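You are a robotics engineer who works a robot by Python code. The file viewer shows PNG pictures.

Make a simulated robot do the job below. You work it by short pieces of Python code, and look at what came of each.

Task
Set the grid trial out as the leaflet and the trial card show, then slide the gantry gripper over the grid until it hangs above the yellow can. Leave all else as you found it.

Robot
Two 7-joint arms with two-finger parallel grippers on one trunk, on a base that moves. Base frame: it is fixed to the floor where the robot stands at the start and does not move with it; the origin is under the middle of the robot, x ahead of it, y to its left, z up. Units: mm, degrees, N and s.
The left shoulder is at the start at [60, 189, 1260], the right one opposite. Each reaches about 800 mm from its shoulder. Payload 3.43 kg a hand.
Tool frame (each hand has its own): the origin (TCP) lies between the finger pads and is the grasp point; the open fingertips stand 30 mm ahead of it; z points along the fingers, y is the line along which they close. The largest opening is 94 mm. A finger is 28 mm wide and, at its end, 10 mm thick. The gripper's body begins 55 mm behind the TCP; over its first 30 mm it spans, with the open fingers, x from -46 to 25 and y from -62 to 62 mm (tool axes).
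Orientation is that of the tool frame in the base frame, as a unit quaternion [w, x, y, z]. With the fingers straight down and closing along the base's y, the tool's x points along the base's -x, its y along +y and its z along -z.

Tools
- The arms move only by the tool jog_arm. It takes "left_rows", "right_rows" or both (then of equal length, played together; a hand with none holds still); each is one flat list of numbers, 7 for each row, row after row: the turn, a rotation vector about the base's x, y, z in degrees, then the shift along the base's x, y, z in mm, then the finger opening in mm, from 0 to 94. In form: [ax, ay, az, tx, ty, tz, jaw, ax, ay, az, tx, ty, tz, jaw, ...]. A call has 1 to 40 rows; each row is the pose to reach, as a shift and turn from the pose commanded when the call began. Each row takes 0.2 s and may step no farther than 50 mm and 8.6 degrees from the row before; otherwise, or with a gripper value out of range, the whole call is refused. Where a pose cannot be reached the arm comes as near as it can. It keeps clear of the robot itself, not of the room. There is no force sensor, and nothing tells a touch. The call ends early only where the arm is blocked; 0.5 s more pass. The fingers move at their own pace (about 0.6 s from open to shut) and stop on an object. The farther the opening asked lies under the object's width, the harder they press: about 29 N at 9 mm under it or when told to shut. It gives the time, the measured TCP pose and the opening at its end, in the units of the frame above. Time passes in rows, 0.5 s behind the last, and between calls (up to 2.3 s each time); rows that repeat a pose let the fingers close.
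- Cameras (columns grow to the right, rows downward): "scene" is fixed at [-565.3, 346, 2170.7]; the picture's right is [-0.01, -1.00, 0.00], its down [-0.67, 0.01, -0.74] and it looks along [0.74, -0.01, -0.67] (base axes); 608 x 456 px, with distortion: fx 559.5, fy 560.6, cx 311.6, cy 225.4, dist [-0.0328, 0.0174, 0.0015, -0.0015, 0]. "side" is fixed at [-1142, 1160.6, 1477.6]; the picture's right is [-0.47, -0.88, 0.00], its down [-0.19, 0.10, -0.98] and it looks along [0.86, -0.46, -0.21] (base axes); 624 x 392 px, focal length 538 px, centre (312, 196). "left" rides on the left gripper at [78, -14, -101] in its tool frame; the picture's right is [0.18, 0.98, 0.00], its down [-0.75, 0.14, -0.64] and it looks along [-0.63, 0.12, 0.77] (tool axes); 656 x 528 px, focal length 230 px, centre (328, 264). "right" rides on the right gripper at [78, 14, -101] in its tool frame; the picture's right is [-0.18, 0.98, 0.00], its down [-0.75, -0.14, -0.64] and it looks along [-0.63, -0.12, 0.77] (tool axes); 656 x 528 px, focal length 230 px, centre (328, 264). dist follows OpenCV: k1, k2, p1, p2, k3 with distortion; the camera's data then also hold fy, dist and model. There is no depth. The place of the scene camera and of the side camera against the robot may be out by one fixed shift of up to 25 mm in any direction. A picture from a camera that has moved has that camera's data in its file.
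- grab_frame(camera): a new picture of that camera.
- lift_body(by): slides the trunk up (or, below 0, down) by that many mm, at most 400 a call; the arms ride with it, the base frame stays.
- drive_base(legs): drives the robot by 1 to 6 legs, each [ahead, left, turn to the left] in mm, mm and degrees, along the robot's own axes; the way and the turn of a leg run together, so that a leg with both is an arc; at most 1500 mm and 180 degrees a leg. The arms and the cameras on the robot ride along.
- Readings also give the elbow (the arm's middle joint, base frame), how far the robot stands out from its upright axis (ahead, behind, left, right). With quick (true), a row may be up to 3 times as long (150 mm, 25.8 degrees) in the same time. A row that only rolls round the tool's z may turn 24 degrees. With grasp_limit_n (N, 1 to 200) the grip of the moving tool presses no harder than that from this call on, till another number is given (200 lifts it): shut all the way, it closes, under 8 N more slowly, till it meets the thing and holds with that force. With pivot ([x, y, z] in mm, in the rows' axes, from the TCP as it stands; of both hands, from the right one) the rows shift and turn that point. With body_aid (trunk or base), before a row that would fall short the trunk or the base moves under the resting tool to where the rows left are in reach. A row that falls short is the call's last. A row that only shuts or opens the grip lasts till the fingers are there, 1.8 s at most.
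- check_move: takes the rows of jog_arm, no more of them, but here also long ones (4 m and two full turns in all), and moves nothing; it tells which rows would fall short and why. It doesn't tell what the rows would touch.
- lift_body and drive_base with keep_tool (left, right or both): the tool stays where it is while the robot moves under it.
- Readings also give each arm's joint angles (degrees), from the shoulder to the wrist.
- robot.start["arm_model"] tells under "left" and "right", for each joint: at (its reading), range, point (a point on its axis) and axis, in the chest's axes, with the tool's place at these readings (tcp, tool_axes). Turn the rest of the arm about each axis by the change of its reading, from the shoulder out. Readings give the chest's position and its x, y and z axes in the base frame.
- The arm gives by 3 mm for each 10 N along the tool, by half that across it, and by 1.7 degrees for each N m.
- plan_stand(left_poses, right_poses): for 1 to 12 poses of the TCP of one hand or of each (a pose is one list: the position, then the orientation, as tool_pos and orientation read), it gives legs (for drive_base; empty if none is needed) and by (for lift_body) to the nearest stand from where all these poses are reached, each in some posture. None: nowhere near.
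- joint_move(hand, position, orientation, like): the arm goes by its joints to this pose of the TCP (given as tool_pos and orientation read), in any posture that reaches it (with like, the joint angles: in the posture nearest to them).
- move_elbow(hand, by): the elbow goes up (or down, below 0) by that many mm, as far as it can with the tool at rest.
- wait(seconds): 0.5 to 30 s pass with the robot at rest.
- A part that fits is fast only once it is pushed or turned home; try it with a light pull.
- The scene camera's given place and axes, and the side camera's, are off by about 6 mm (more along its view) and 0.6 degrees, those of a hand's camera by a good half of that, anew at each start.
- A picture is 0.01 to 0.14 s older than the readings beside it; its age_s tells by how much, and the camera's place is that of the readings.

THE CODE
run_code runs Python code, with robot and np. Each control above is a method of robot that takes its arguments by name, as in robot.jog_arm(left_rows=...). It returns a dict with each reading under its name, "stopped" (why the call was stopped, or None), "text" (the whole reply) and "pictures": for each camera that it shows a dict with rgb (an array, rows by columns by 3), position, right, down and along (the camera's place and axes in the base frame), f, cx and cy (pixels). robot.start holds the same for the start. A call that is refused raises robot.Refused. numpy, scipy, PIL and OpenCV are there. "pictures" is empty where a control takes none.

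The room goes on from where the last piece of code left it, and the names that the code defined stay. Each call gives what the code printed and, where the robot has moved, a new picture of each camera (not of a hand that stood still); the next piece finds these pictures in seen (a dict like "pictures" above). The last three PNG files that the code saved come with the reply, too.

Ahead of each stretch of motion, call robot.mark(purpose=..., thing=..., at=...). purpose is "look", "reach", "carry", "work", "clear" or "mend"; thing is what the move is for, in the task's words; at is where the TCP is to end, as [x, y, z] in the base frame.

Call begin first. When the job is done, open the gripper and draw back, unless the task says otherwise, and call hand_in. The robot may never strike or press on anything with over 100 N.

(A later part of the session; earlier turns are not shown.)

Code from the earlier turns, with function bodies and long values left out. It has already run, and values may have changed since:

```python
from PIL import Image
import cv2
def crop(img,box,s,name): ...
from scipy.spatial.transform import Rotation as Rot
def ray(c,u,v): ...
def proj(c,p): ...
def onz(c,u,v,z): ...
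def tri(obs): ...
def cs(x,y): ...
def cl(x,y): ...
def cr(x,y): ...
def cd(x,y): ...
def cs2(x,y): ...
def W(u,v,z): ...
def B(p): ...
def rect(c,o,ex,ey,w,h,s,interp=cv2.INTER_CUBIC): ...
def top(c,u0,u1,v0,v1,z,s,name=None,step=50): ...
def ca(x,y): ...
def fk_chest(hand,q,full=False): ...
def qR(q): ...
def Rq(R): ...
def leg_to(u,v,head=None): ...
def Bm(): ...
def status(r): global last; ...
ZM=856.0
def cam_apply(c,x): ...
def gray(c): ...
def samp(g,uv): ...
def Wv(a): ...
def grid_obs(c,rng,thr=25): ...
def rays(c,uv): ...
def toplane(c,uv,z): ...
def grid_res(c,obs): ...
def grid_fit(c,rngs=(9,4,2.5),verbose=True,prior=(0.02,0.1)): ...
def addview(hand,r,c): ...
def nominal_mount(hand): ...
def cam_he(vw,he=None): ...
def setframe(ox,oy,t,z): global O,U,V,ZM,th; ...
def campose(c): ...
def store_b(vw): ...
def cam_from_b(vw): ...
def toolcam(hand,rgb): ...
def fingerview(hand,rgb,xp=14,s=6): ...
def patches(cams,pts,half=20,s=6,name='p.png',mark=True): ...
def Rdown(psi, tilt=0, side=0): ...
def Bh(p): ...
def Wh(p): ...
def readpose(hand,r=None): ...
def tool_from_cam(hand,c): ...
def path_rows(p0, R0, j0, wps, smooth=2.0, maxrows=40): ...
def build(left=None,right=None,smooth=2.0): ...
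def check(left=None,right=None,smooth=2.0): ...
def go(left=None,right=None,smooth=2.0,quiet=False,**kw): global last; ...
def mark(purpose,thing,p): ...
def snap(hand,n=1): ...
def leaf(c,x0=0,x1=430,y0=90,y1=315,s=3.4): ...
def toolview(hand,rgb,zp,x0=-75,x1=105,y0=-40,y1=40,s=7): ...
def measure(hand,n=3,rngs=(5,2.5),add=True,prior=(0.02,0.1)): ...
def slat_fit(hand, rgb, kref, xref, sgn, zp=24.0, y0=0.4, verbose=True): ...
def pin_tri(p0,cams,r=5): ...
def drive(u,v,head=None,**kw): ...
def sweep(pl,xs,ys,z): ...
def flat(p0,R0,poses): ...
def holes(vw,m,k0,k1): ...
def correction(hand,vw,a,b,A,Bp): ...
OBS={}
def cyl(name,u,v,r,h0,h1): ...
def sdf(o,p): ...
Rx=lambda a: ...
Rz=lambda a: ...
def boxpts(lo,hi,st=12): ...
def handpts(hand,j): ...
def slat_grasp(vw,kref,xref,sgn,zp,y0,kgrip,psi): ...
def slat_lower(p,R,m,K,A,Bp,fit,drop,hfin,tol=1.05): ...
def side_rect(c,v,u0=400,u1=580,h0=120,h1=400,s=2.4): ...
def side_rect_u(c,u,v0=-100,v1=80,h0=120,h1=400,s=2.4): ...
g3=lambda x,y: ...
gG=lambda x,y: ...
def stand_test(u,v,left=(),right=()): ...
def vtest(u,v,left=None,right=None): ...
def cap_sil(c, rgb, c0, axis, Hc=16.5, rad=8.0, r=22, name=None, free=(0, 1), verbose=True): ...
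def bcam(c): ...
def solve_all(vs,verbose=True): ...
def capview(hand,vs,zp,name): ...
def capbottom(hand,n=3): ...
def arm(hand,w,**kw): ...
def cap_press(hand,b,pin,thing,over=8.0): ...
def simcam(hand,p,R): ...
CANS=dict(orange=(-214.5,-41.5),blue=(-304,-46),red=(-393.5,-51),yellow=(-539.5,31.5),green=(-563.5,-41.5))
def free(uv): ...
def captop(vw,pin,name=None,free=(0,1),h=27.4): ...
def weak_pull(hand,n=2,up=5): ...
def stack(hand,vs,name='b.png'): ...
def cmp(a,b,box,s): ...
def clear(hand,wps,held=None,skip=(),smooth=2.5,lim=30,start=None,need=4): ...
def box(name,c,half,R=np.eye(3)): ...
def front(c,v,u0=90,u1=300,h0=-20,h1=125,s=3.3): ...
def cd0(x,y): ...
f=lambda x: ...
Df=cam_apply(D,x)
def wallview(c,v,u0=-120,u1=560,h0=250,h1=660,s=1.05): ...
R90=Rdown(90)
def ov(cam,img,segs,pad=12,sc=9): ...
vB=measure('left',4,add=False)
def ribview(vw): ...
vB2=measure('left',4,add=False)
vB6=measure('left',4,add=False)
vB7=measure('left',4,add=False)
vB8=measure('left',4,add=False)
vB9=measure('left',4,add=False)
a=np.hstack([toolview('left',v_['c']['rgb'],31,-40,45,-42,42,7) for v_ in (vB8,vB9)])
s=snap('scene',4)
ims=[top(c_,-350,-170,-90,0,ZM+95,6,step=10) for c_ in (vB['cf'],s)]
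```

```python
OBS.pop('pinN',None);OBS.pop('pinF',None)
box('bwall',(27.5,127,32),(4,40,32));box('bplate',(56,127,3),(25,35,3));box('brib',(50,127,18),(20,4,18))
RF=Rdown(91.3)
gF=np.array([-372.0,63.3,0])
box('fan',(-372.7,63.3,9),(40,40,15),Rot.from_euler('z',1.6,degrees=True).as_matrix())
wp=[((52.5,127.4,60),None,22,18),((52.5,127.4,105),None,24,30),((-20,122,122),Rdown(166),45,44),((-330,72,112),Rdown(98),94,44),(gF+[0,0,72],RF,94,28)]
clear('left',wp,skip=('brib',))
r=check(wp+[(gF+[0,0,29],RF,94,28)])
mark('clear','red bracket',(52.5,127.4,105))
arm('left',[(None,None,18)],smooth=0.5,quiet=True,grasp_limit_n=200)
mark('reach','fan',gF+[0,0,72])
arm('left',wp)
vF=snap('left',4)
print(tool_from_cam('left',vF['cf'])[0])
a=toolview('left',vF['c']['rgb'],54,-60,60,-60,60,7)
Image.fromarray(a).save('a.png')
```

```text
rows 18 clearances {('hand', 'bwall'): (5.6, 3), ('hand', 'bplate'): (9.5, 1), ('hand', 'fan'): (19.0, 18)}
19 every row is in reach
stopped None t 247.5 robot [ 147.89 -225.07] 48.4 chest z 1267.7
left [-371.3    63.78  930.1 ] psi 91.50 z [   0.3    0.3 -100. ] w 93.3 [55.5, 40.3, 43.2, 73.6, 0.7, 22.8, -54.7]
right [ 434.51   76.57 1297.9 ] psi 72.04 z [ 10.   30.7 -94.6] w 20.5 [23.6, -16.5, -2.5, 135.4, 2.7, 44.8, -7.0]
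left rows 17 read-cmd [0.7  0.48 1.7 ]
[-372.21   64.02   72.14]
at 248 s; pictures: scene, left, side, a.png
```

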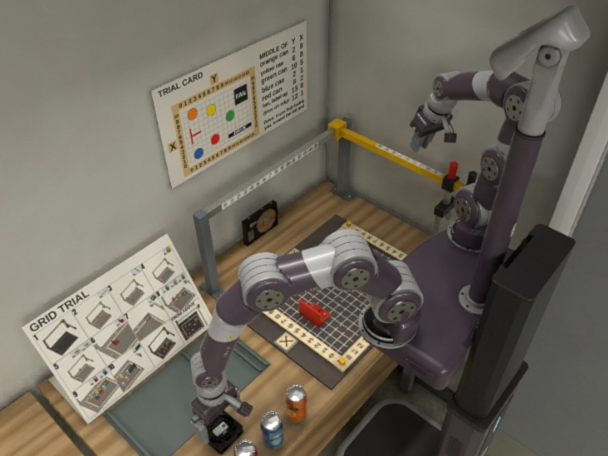

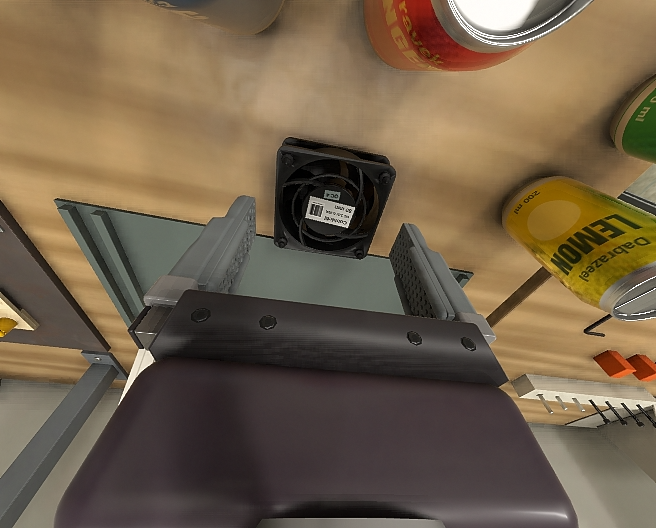

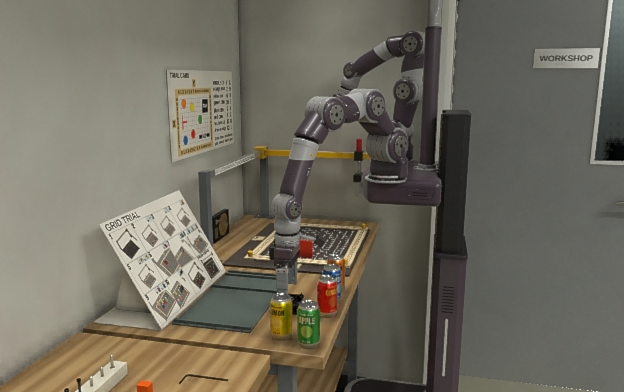

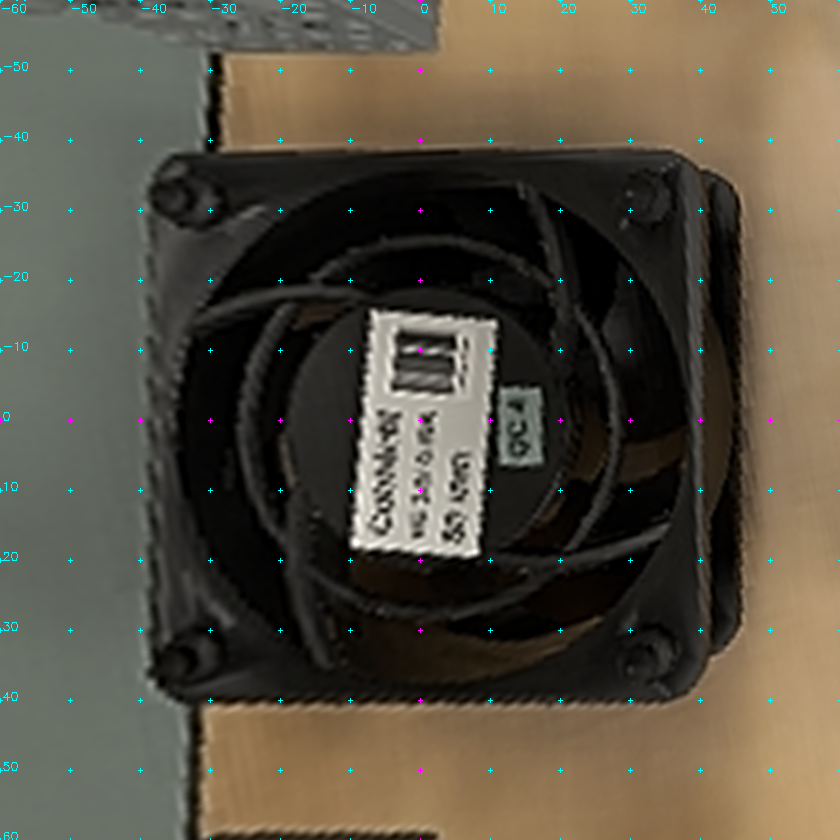

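```python
gF=np.array([-372.5,64.0,0])
mark('reach','fan',gF+[0,0,28])
wp=[(gF+[0,0,28],Rdown(91.5),92,20)]
clear('left',wp)
arm('left',wp,smooth=1.5,quiet=True)
arm('left',[(None,None,68)],smooth=0.5)
vF2=snap('left',4)
print(tool_from_cam('left',vF2['cf'])[0])
a=toolview('left',vF2['c']['rgb'],12,-60,60,-60,60,7)
Image.fromarray(a).save('a.png')
heldF=boxpts((-41,-40,2),(41,41,37),10)
OBS.pop('fan',None)
wp=[(gF+[0,2,75],None,68,25),((-320,100,118),None,None,40),((0,200,118),Rdown(90.5),None,44),((290,203,95),R90,None,44),((330.9,202.2,75),R90,None,30),((330.9,202.2,50),R90,None,20)]
clear('left',wp,held=heldF)
r=check(wp+[((330.9,202.2,36),R90,None,20)])
```

```text
rows 5 clearances {('hand', 'fan'): (5.8, 5), ('hand', 'blue'): (25.0, 5), ('hand', 'red'): (24.0, 5)}
stopped None t 249.5 robot [ 147.89 -225.07] 48.4 chest z 1267.7
left [-370.72   64.03  885.9 ] psi 91.76 z [   0.1    0.8 -100. ] w 79.6 [55.5, 48.1, 43.5, 68.6, 1.3, 19.5, -55.2]
right [ 434.44   76.65 1297.9 ] psi 72.04 z [ 10.   30.7 -94.6] w 20.5 [23.6, -16.5, -2.5, 135.4, 2.7, 44.8, -7.0]
left rows 2 read-cmd [1.78 0.03 1.5 ]
[-373.19   66.45   29.83]
rows 24 clearances {('hand', 'blue'): (29.8, 1), ('hand', 'red'): (29.0, 1), ('hand', 'bwall'): (27.3, 15), ('held', 'bwall'): (13.7, 14)}
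24 every row is in reach
at 250 s; pictures: scene, left, side, a.png
```

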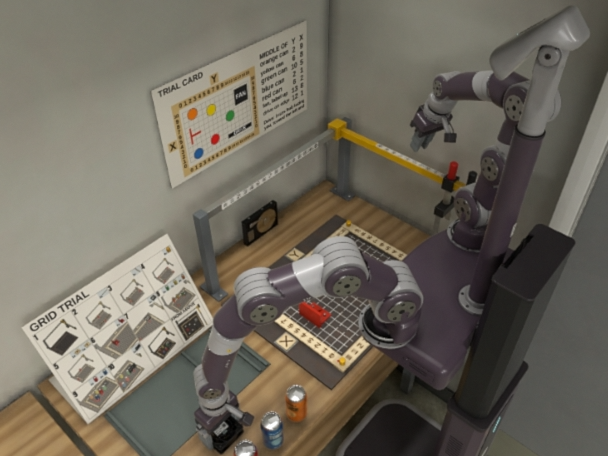

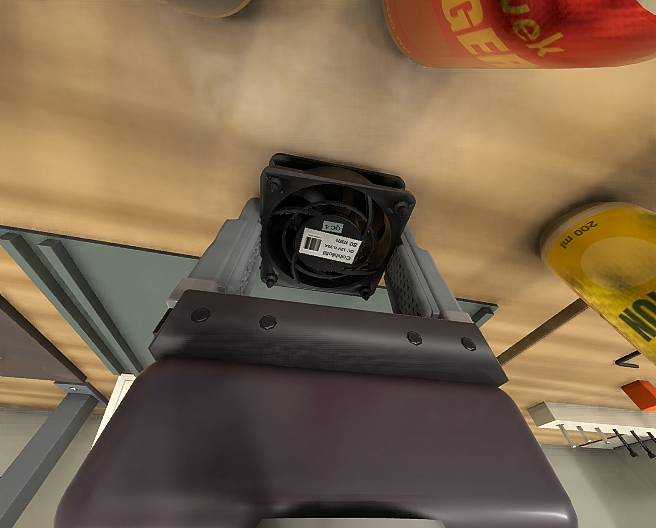

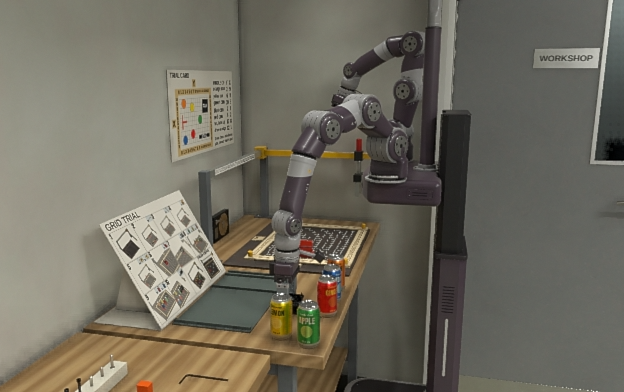

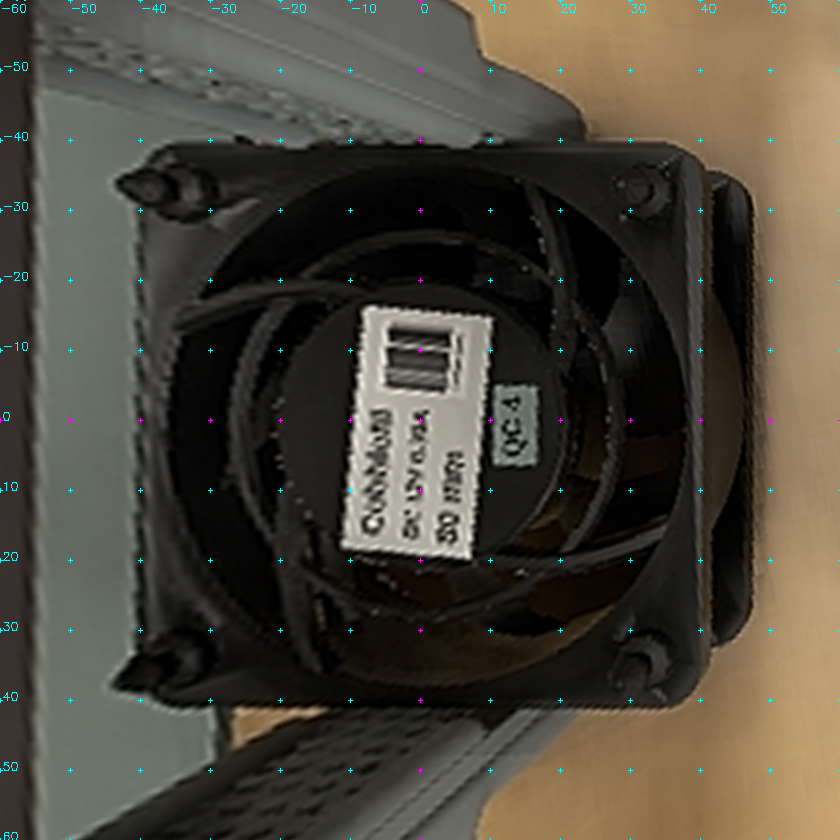

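```python
wp=[(gF+[0,2,75],None,68,25),((-320,100,122),None,None,40),((0,205,126),Rdown(90.5),None,44),((290,203,98),R90,None,44),((330.9,203.2,75),R90,None,30),((330.9,203.2,50),R90,None,20)]
clear('left',wp,held=heldF)
mark('carry','fan',(330.9,203.2,37))
arm('left',wp)
vF3=measure('left',4,add=False)
a=toolview('left',vF3['c']['rgb'],11.5,-60,60,-60,60,7)
Image.fromarray(a).save('a.png')
Image.fromarray(top(vF3['cf'],270,390,143,263,ZM+vF3['tp'][2]-11.5,7,step=10)).save('b.png')
```

```text
rows 24 clearances {('hand', 'blue'): (29.9, 1), ('hand', 'red'): (29.0, 1), ('held', 'bwall'): (20.0, 15)}
stopped None t 255.2 robot [ 147.89 -225.07] 48.4 chest z 1266.4
left [331.5  202.69 907.8 ] psi 90.37 z [  -0.4    0.6 -100. ] w 79.6 [-45.5, 69.7, 21.7, 44.4, -0.4, 44.0, 46.1]
right [ 437.26   77.69 1296.3 ] psi 72.01 z [  9.7  30.7 -94.7] w 20.5 [23.5, -16.5, -2.5, 135.4, 2.6, 44.8, -6.9]
left rows 23 read-cmd [ 0.6  -0.51  1.4 ]
n 380 mad 0.04 dB [ 0.2   0.66 -0.78] rotB [ 0.    0.04 -0.04]
vision TCP [331.64 203.39  50.67] vis-cmd [0.74 0.19 0.67] rot vis-cmd [0.36 0.21 0.32] rot vis-read [ 0.01 -0.01 -0.05]
at 255 s; pictures: scene, left, side, a.png, b.png
```

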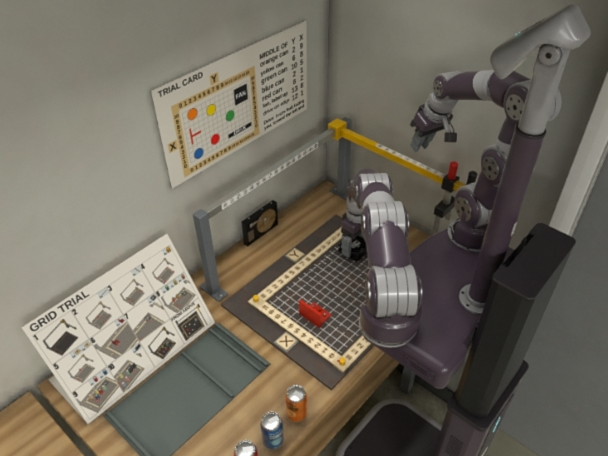

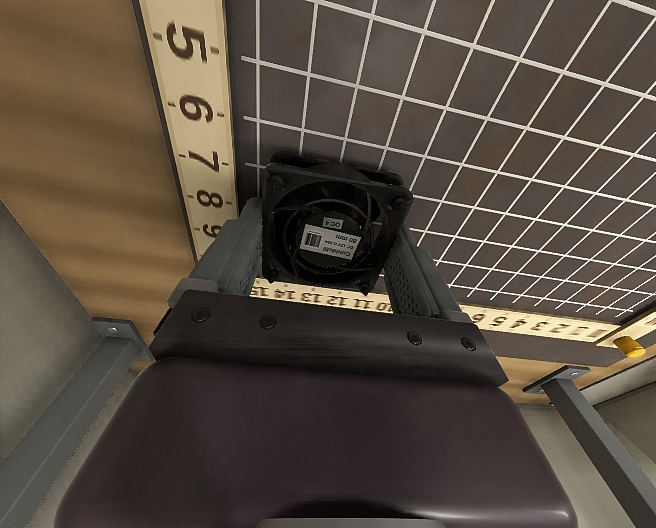

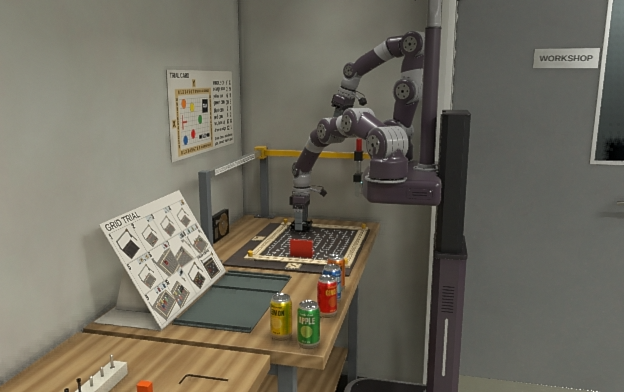

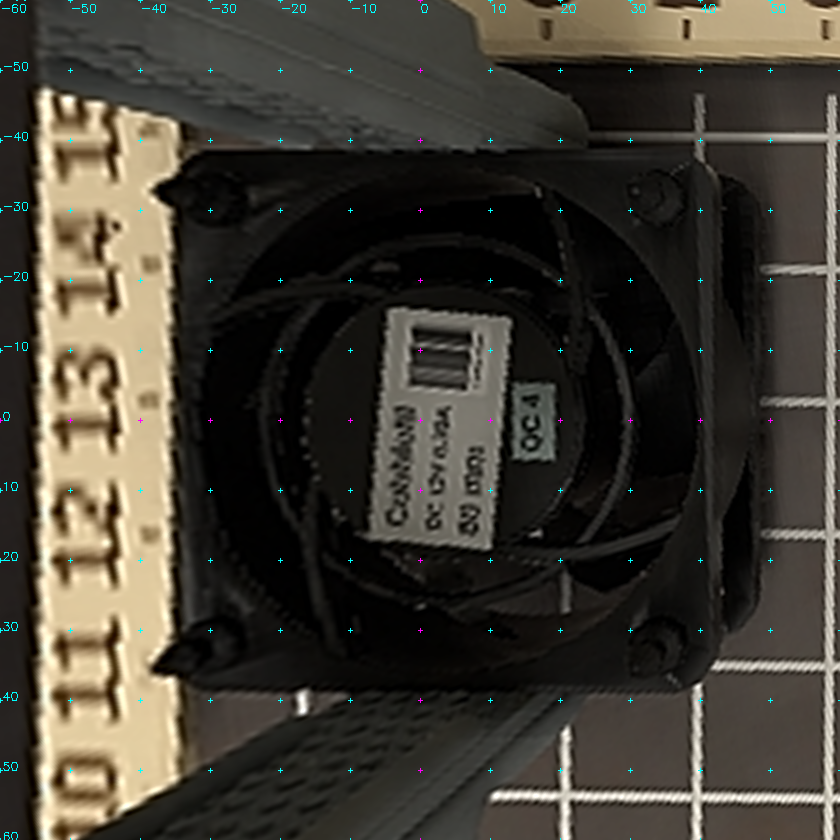

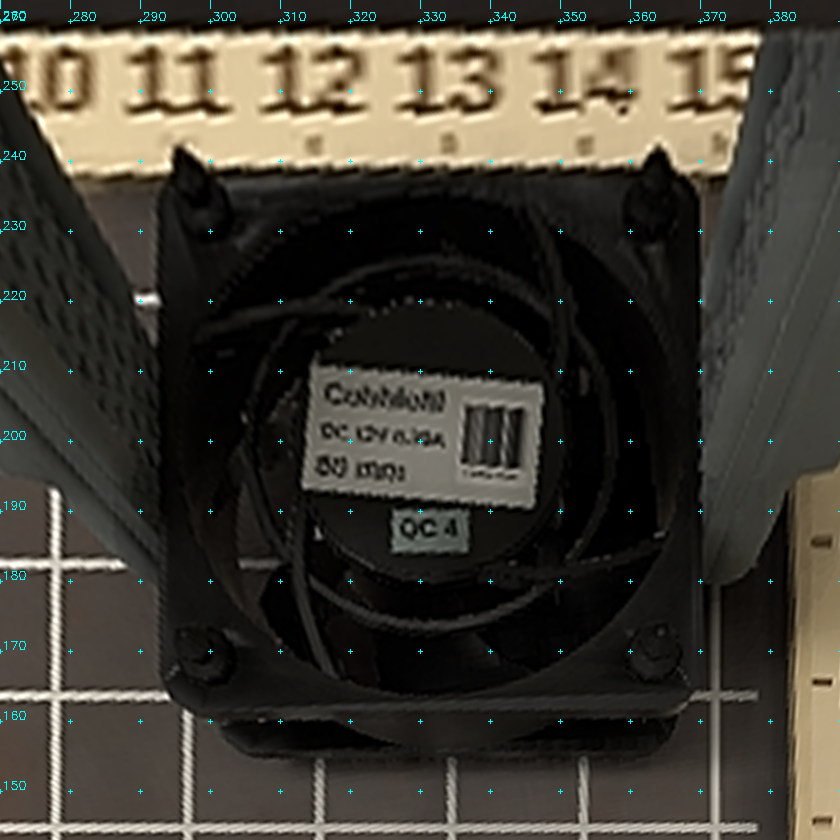

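```python
mark('carry','fan',(330,203.3,39))
arm('left',[((330,203.3,44),Rdown(89.8),None,6),((330,203.3,38.5),None,None,5)],smooth=1.0)
vF4=measure('left',3,add=False)
mark('clear','fan',(330,203.3,39))
arm('left',[(None,None,92)],smooth=0.5,quiet=True)
vF5=measure('left',4,add=False)
Image.fromarray(np.hstack([top(vF5['cf'],280,380,150,255,ZM+25.5,7,step=10),top(vF5['cf'],280,380,150,255,ZM+0,7,step=10)])).save('b.png')
```

```text
stopped None t 256.3 robot [ 147.89 -225.07] 48.4 chest z 1266.5
left [331.49 202.55 897.2 ] psi 90.27 z [  -0.3    0.3 -100. ] w 79.6 [-45.5, 71.7, 21.3, 43.1, -0.3, 43.7, 45.9]
right [ 437.2    77.76 1296.3 ] psi 72.01 z [  9.7  30.7 -94.7] w 20.5 [23.5, -16.5, -2.5, 135.4, 2.6, 44.8, -6.9]
left rows 4 read-cmd [ 1.49 -0.75  2.3 ]
n 345 mad 0.04 dB [ 0.1  -1.63 -0.  ] rotB [0.04 0.1  0.11]
vision TCP [330.57 203.33  40.06] vis-cmd [0.57 0.03 1.56] rot vis-cmd [0.3  0.18 0.53] rot vis-read [0.1  0.02 0.06]
n 343 mad 0.04 dB [-1.26 -0.84  1.48] rotB [ 0.11 -0.   -0.05]
vision TCP [330.45 203.39  39.11] vis-cmd [0.45 0.09 0.61] rot vis-cmd [0.16 0.04 0.51] rot vis-read [ 0.06  0.09 -0.06]
at 257 s; pictures: scene, left, side, b.png
```

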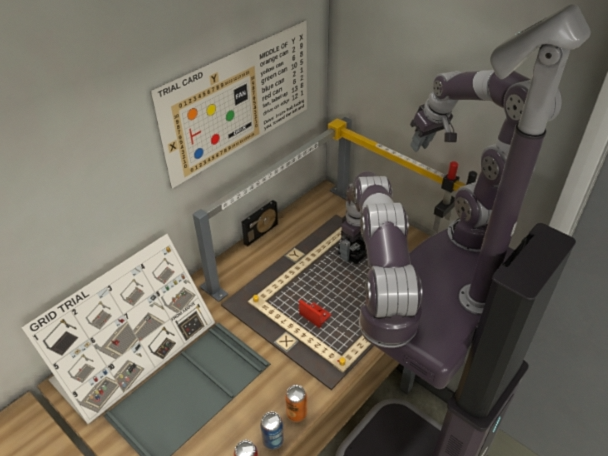

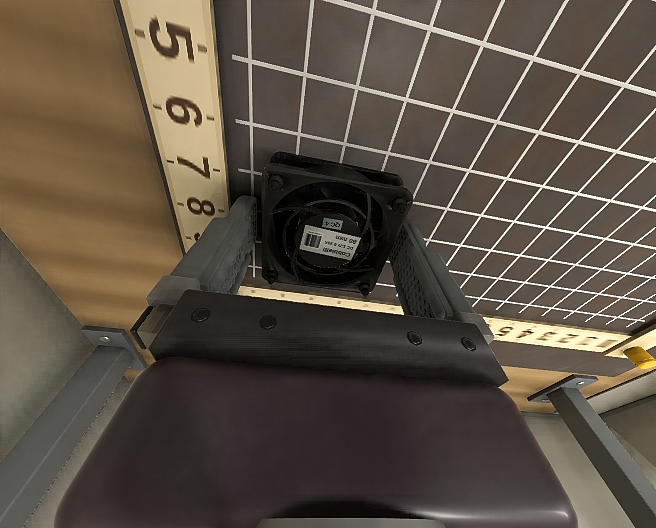

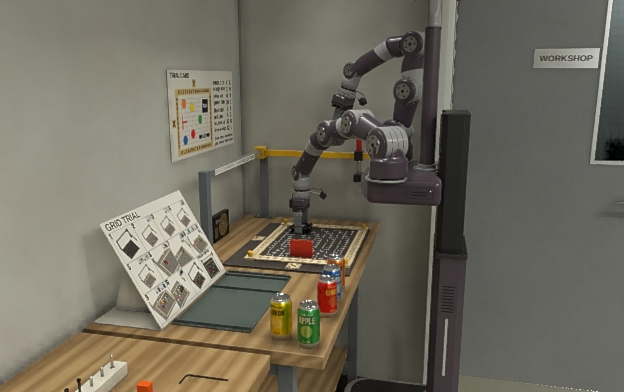

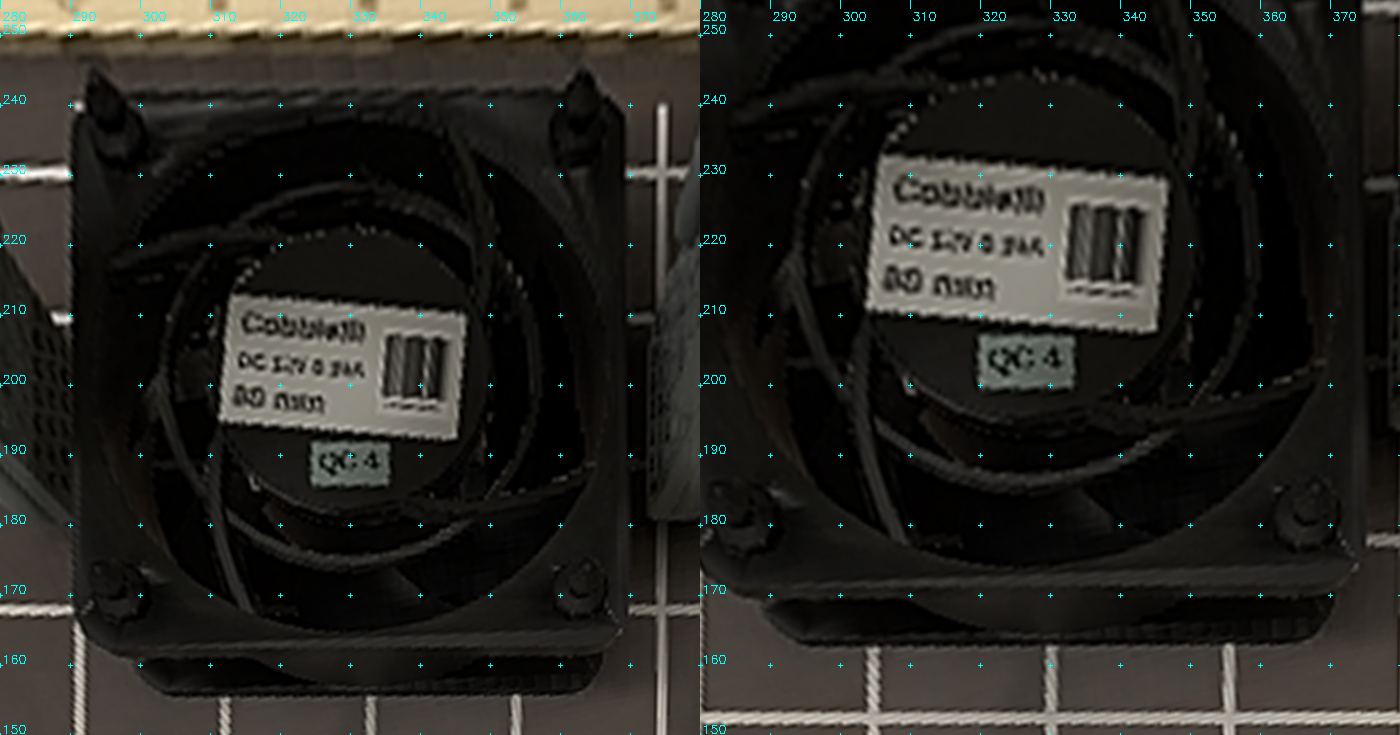

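```python
box('fan',(330,203,17),(41,41,18))
s=snap('scene',4);d=snap('side',4);dd=dict(Df);dd['rgb']=d['rgb']
def canov(cam,uv,h0=-6,h1=95,pad=10,sc=7):
    a=np.linspace(0,2*np.pi,48)
    segs=[[(uv[0]+r*np.cos(t),uv[1]+r*np.sin(t),h) for t in a] for r,h in ((22.3,h1),(26.5,h1-10),(26.5,h0+6))]
    return ov(cam,cam['rgb'],segs,pad,sc)
def hcat(ims):
    H=max(i.shape[0] for i in ims);return np.hstack([np.pad(i,((0,H-i.shape[0]),(0,3),(0,0))) for i in ims])
print(CANS)
Image.fromarray(hcat([canov(dd,CANS[k][:2]) for k in ('green','yellow','red','blue','orange')])).save('a.png')
Image.fromarray(hcat([canov(vF['cf'],CANS[k][:2],sc=2.2) for k in ('yellow','red')])).save('b.png')
gG=np.array([-562.9,-41.5,0]);RG=Rdown(120)
wp=[((330,203.3,80),None,92,25),((250,195,135),None,88,44),((-100,120,175),Rdown(100),80,46),((-480,-10,175),Rdown(116),74,46),(gG+[0,0,160],RG,72,35),(gG+[0,0,137],RG,72,22)]
clear('left',wp)
r=check(wp+[(gG+[0,0,72],RG,72,22)])
```

```text
{'orange': (-214.5, -41.5), 'blue': (-304, -46), 'red': (-393.5, -51), 'yellow': (-539.5, 31.5), 'green': (-563.5, -41.5)}
rows 27 clearances {('hand', 'fan'): (4.2, 2), ('hand', 'yellow'): (16.7, 27), ('hand', 'green'): (14.2, 27)}
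30 every row is in reach
at 257 s; pictures: scene, side, a.png, b.png
```

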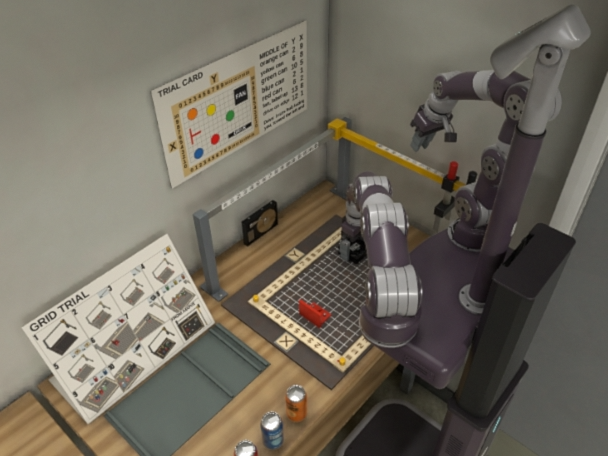

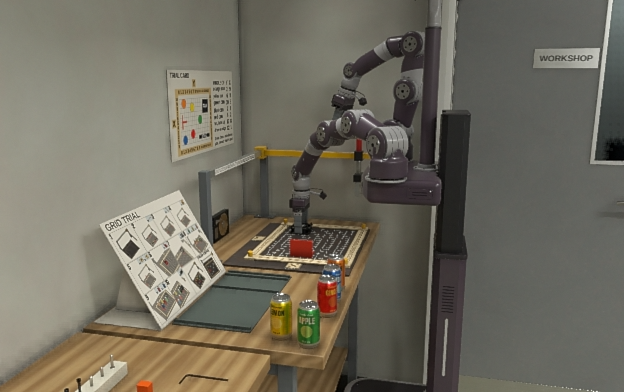

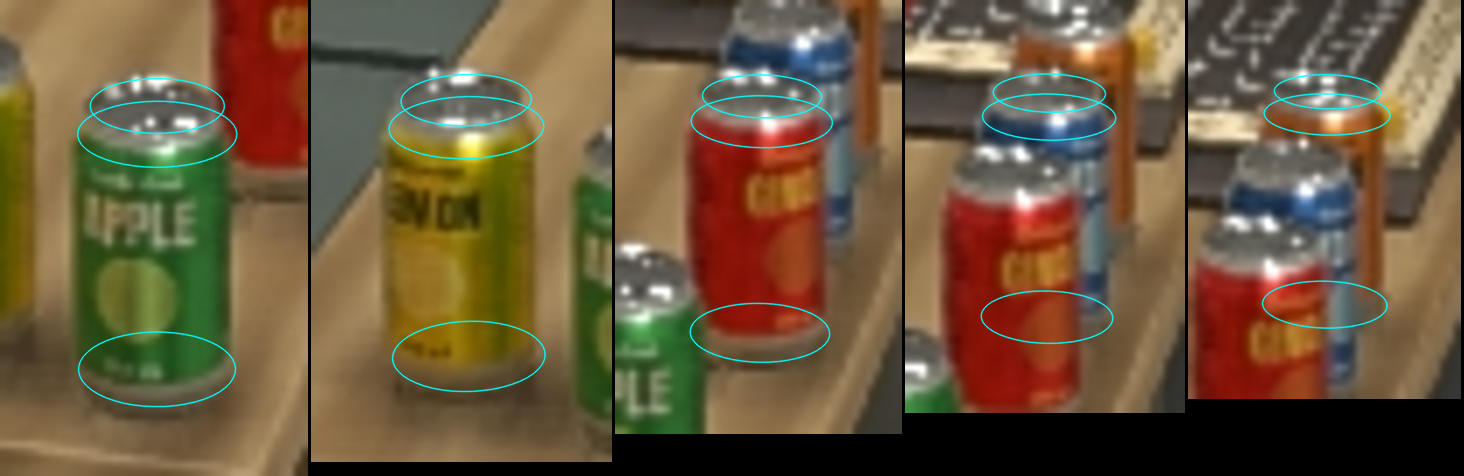

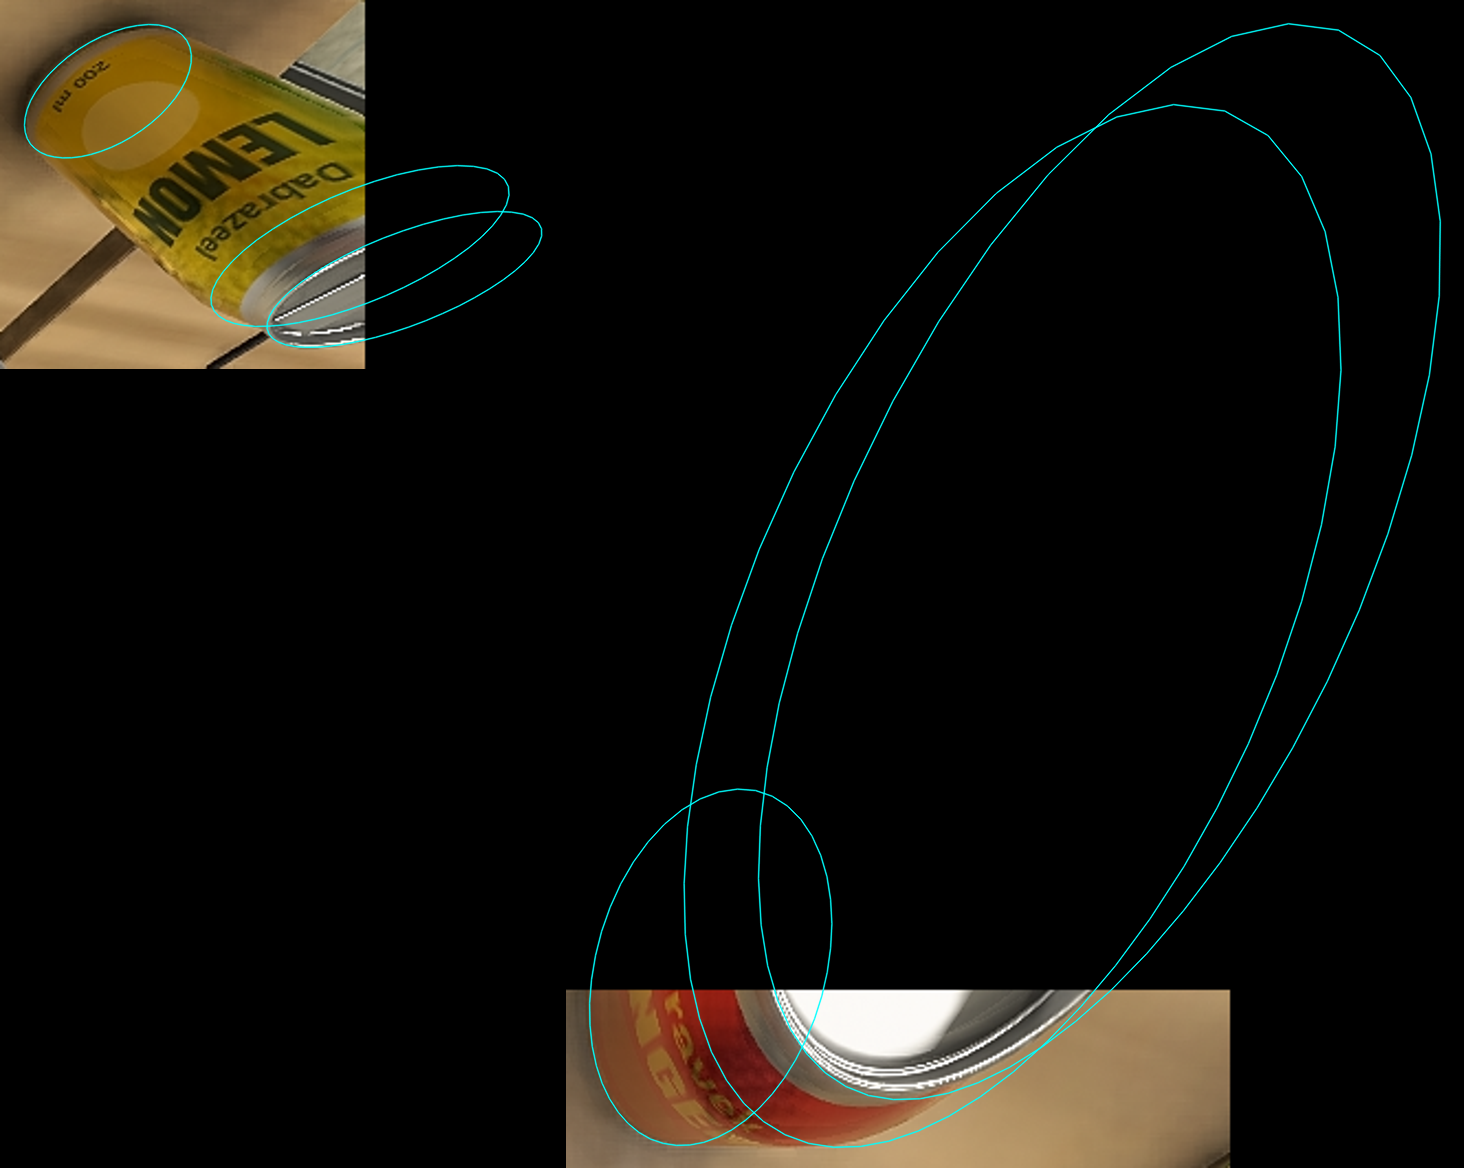

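```python
gG=np.array([-562.9,-40.5,0])
wp=[((330,203.3,80),None,92,25),((250,195,135),None,88,44),((-100,120,170),R90,80,46),((-490,-12,170),R90,74,46),(gG+[0,0,158],R90,72,35),(gG+[0,0,137],R90,72,22)]
clear('left',wp)
mark('reach','green can',gG+[0,0,137])
arm('left',wp)
def rimview(hand,vw,zp,c=(0,0.7),s=8,half=42):
    im=toolview(hand,vw['c']['rgb'],zp,-half,half,-half,half,s)
    cv2.circle(im,(int(round((c[0]+half)*s*8)),int(round((c[1]+half)*s*8))),int(22.3*s*8),(0,255,0),1,cv2.LINE_AA,3)
    return im
vC=snap('left',4);print(tool_from_cam('left',vC['cf'])[0])
Image.fromarray(rimview('left',vC,43)).save('a.png')
```

```text
rows 27 clearances {('hand', 'fan'): (4.2, 2), ('hand', 'green'): (14.2, 27)}
stopped None t 263.5 robot [ 147.89 -225.07] 48.4 chest z 1266.2
left [-563.09  -40.56  993.8 ] psi 90.37 z [  -0.     0.9 -100. ] w 72.5 [76.7, 59.8, 20.9, 47.0, 0.4, 52.1, -76.7]
right [ 434.81   76.84 1296.6 ] psi 72.04 z [ 10.   30.7 -94.6] w 20.5 [23.8, -16.3, -2.8, 135.6, 2.8, 44.7, -7.3]
left rows 26 read-cmd [-0.19 -0.06  0.4 ]
[-563.02  -39.46  136.23]
at 264 s; pictures: scene, left, side, a.png
```

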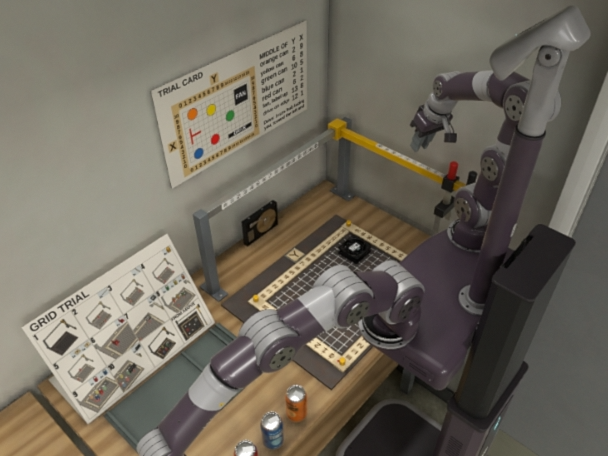

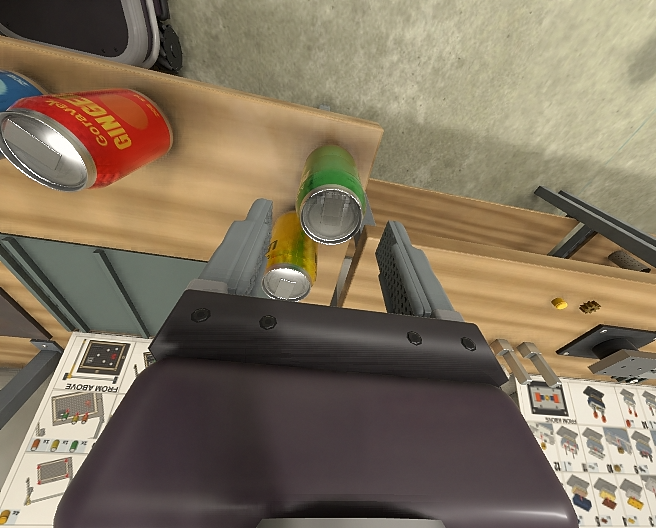

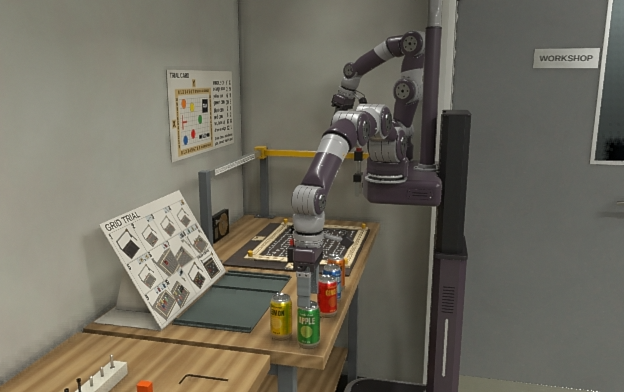

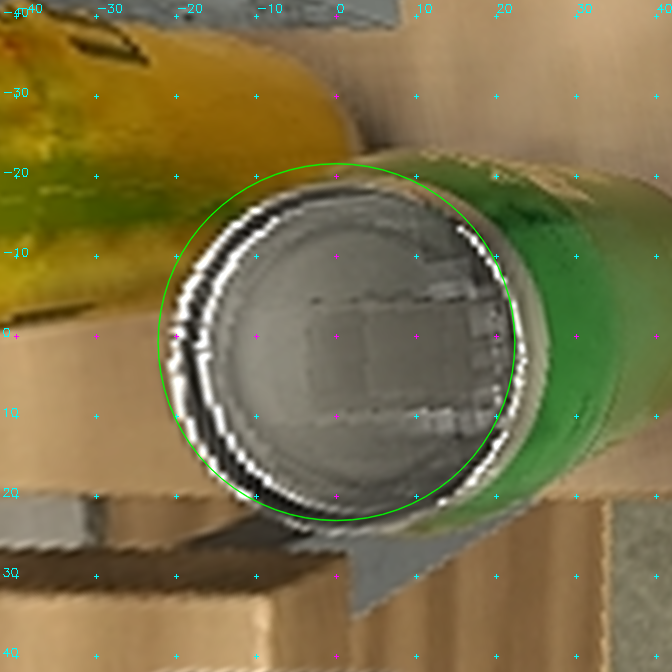

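```python
gG=np.array([-565.0,-41.7,0])
cyl('green',-565.6,-41.5,26.5,-6,95)
wp=[(gG+[0,0,122],R90,72,15),(gG+[0,0,70],R90,70,22)]
clear('left',wp)
mark('reach','green can',gG+[0,0,70])
arm('left',wp,smooth=1.5,quiet=True)
arm('left',[(None,None,40)],smooth=0.5)
vC2=snap('left',4);print(tool_from_cam('left',vC2['cf'])[0])
Image.fromarray(rimview('left',vC2,-24)).save('a.png')
a_=np.linspace(0,2*np.pi,20,endpoint=False)
heldC=np.vstack([np.stack([26.5*np.cos(a_),26.5*np.sin(a_),0*a_+z],1) for z in np.linspace(-24,79,9)]+[[[0,0,79]]])
OBS.pop('green')
wp=[(gG+[0,0,150],None,40,28),(gG+[10,4,192],None,None,32),((-440,40,205),None,None,42),((-100,130,190),None,None,46),((200,130,165),None,None,46),((254.7,127,130),None,None,35),((254.7,127,92),None,None,22)]
clear('left',wp,held=heldC)
r=check(wp+[((254.7,127,76),R90,None,20)])
```

```text
rows 6 clearances {('hand', 'green'): (7.9, 6), ('hand', 'yellow'): (29.0, 6)}
stopped None t 265.7 robot [ 147.89 -225.07] 48.4 chest z 1266.3
left [-563.6   -40.75  928.2 ] psi 90.37 z [  -0.2    0.1 -100. ] w 52.8 [76.7, 70.8, 19.3, 40.6, 0.0, 49.1, -76.4]
right [ 434.87   76.76 1296.6 ] psi 72.04 z [ 10.   30.7 -94.6] w 20.5 [23.8, -16.3, -2.8, 135.6, 2.8, 44.7, -7.3]
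left rows 2 read-cmd [1.4  0.95 1.8 ]
[-563.99  -41.32   71.35]
rows 28 clearances {('held', 'yellow'): (16.1, 6), ('held', 'fan'): (23.1, 27)}
29 every row is in reach
at 266 s; pictures: scene, left, side, a.png
```

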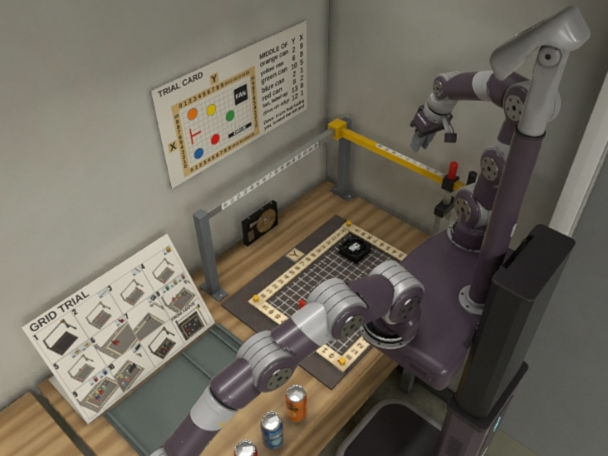

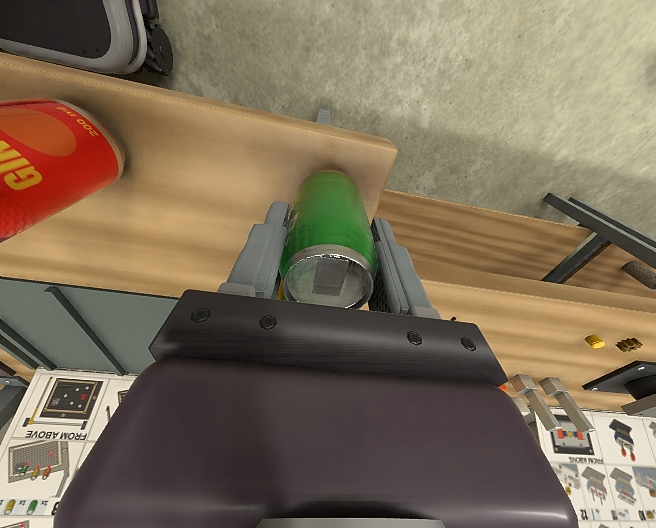

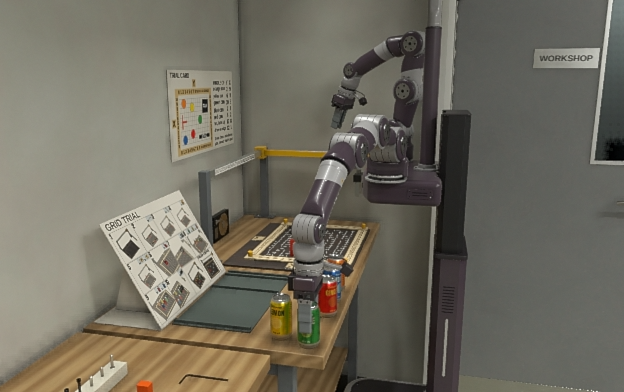

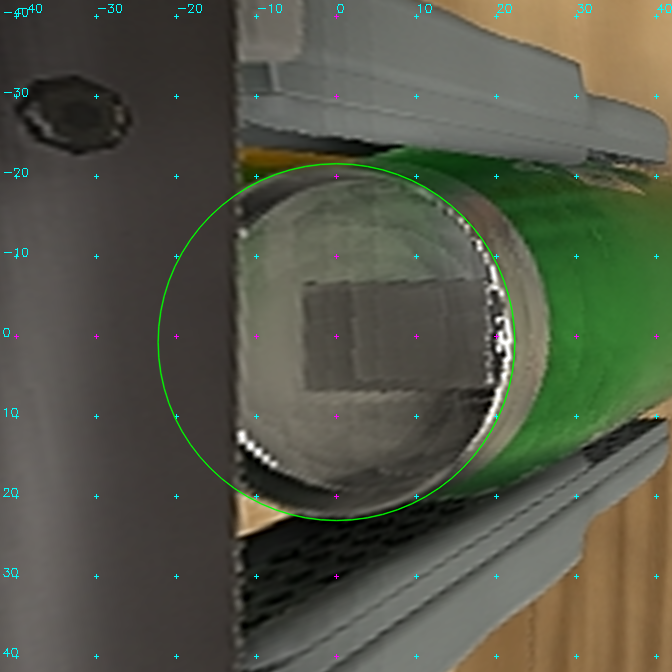

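```python
mark('carry','green can',(254.7,127,78))
arm('left',wp)
def canfoot(vw,uv,name='a.png',hb=None):
    # rim in tool, and foot on the mat
    a=rimview('left',vw,-23.5,s=7)
    hb=vw['tp'][2]-78 if hb is None else hb
    b=top(vw['cf'],uv[0]-42,uv[0]+42,uv[1]-42,uv[1]+42,ZM+hb+6,7,step=10)
    cv2.circle(b,(42*7,42*7),int(26.5*7),(255,0,255),1,cv2.LINE_AA)
    Image.fromarray(np.hstack([a,b])).save(name)
vC3=measure('left',4,add=False);canfoot(vC3,(254,127))
```

```text
stopped None t 272.4 robot [ 147.89 -225.07] 48.4 chest z 1266.5
left [256.44 125.63 949.4 ] psi 90.37 z [  -0.     0.4 -100. ] w 52.7 [-45.6, 40.9, 37.2, 76.9, -0.5, 24.7, 46.3]
right [ 436.82   78.49 1296.8 ] psi 72.01 z [  9.7  30.7 -94.7] w 20.5 [23.6, -16.6, -2.2, 135.3, 2.7, 44.7, -7.0]
left rows 28 read-cmd [ 1.74 -1.37  1.  ]
n 559 mad 0.05 dB [ 0.21  0.98 -0.35] rotB [-0.02 -0.07 -0.03]
vision TCP [255.06 127.55  92.56] vis-cmd [0.36 0.55 0.56] rot vis-cmd [0.37 0.01 0.34] rot vis-read [ 0.11 -0.   -0.03]
at 272 s; pictures: scene, left, side, a.png
```

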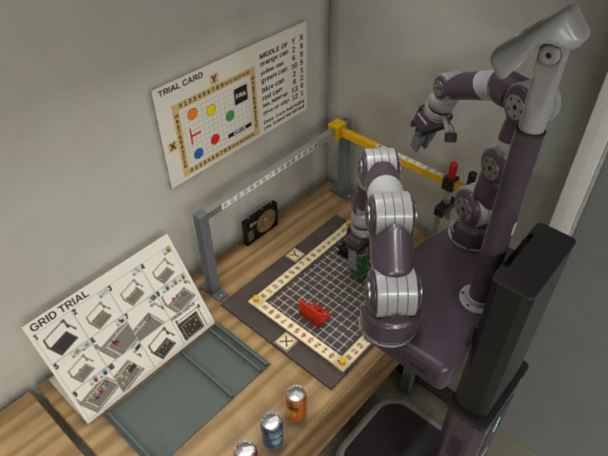

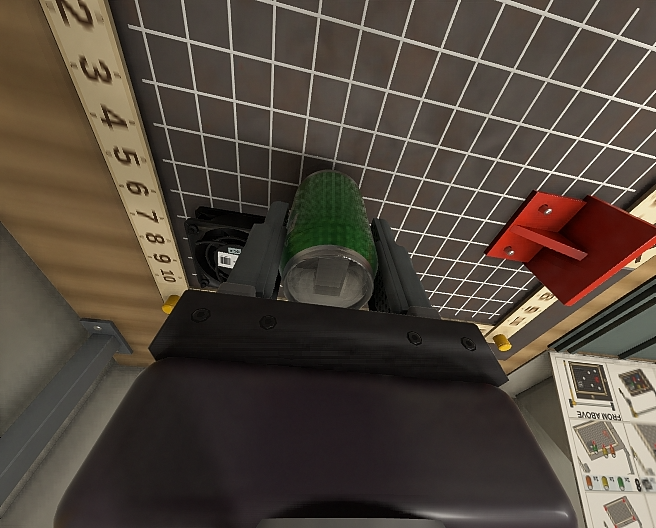

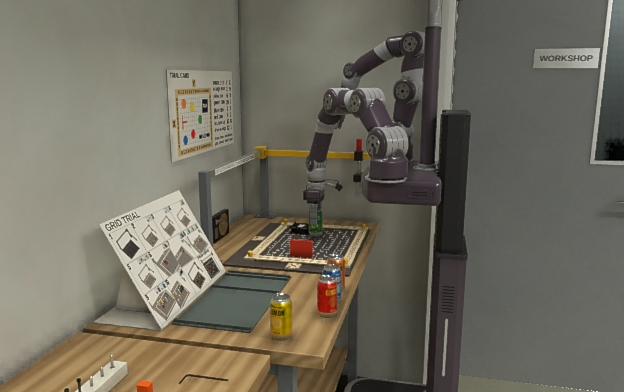

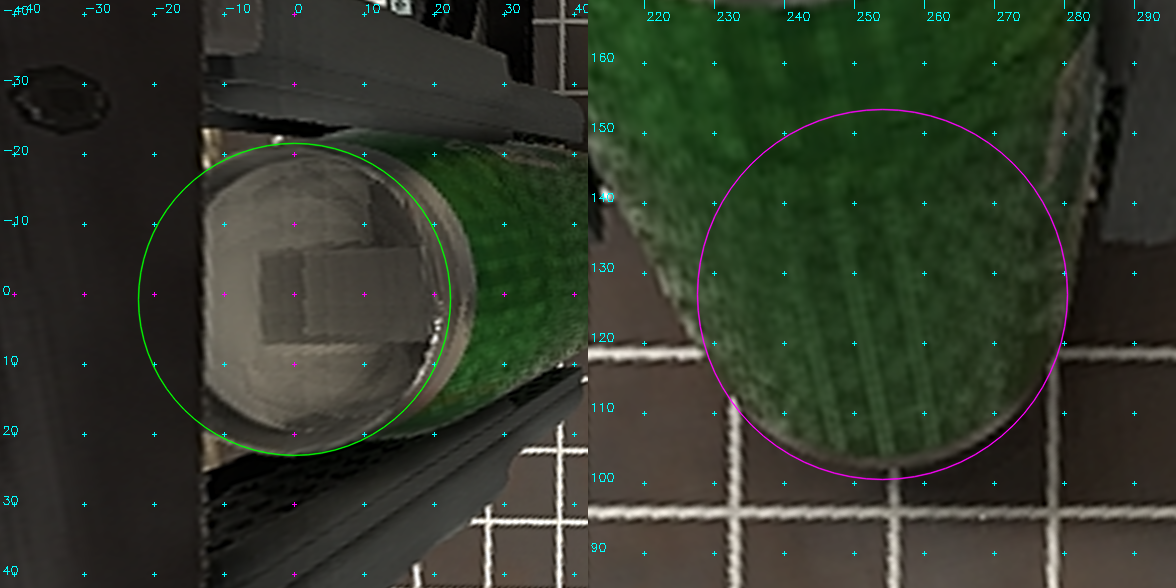

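```python
mark('carry','green can',(254.4,125.5,77))
arm('left',[((254.4,125.4,83),None,None,8),((254.4,125.4,76.3),None,None,5)],smooth=1.0)
vC4=measure('left',3,add=False)
mark('clear','green can',(254.4,125.5,77))
arm('left',[(None,None,72)],smooth=0.5,quiet=True)
vC5=measure('left',4,add=False);canfoot(vC5,(254,127),hb=0)
ims=[top(vC5['cf'],20,100,80,175,ZM+h_,7,step=10) for h_ in (0,6)]
Image.fromarray(np.hstack(ims)).save('b.png')
Image.fromarray(np.hstack([top(vB7['cf'],20,100,80,175,ZM+h_,7,step=10) for h_ in (0,6)])).save('c.png')
```

```text
stopped None t 273.4 robot [ 147.89 -225.07] 48.4 chest z 1266.7
left [254.42 122.63 935.7 ] psi 90.37 z [   0.3    0.7 -100. ] w 52.7 [-45.7, 42.9, 37.6, 75.8, -0.4, 23.1, 46.3]
right [ 436.8    78.21 1297.  ] psi 72.01 z [  9.7  30.7 -94.7] w 20.5 [23.6, -16.6, -2.2, 135.3, 2.7, 44.7, -7.0]
left rows 4 read-cmd [ 0.02 -2.77  3.  ]
n 540 mad 0.04 dB [ 0.07 -0.48  0.99] rotB [-0.14  0.25  0.05]
vision TCP [254.87 125.88  78.91] vis-cmd [0.47 0.48 2.61] rot vis-cmd [0.37 0.04 0.37] rot vis-read [-0.05  0.23 -0.  ]
n 524 mad 0.04 dB [0.94 0.8  0.52] rotB [ 0.05 -0.02  0.  ]
vision TCP [253.82 125.56  76.64] vis-cmd [-0.58  0.16  0.34] rot vis-cmd [0.21 0.15 0.34] rot vis-read [ 0.01 -0.01 -0.03]
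at 274 s; pictures: scene, left, side, a.png, b.png, c.png
```

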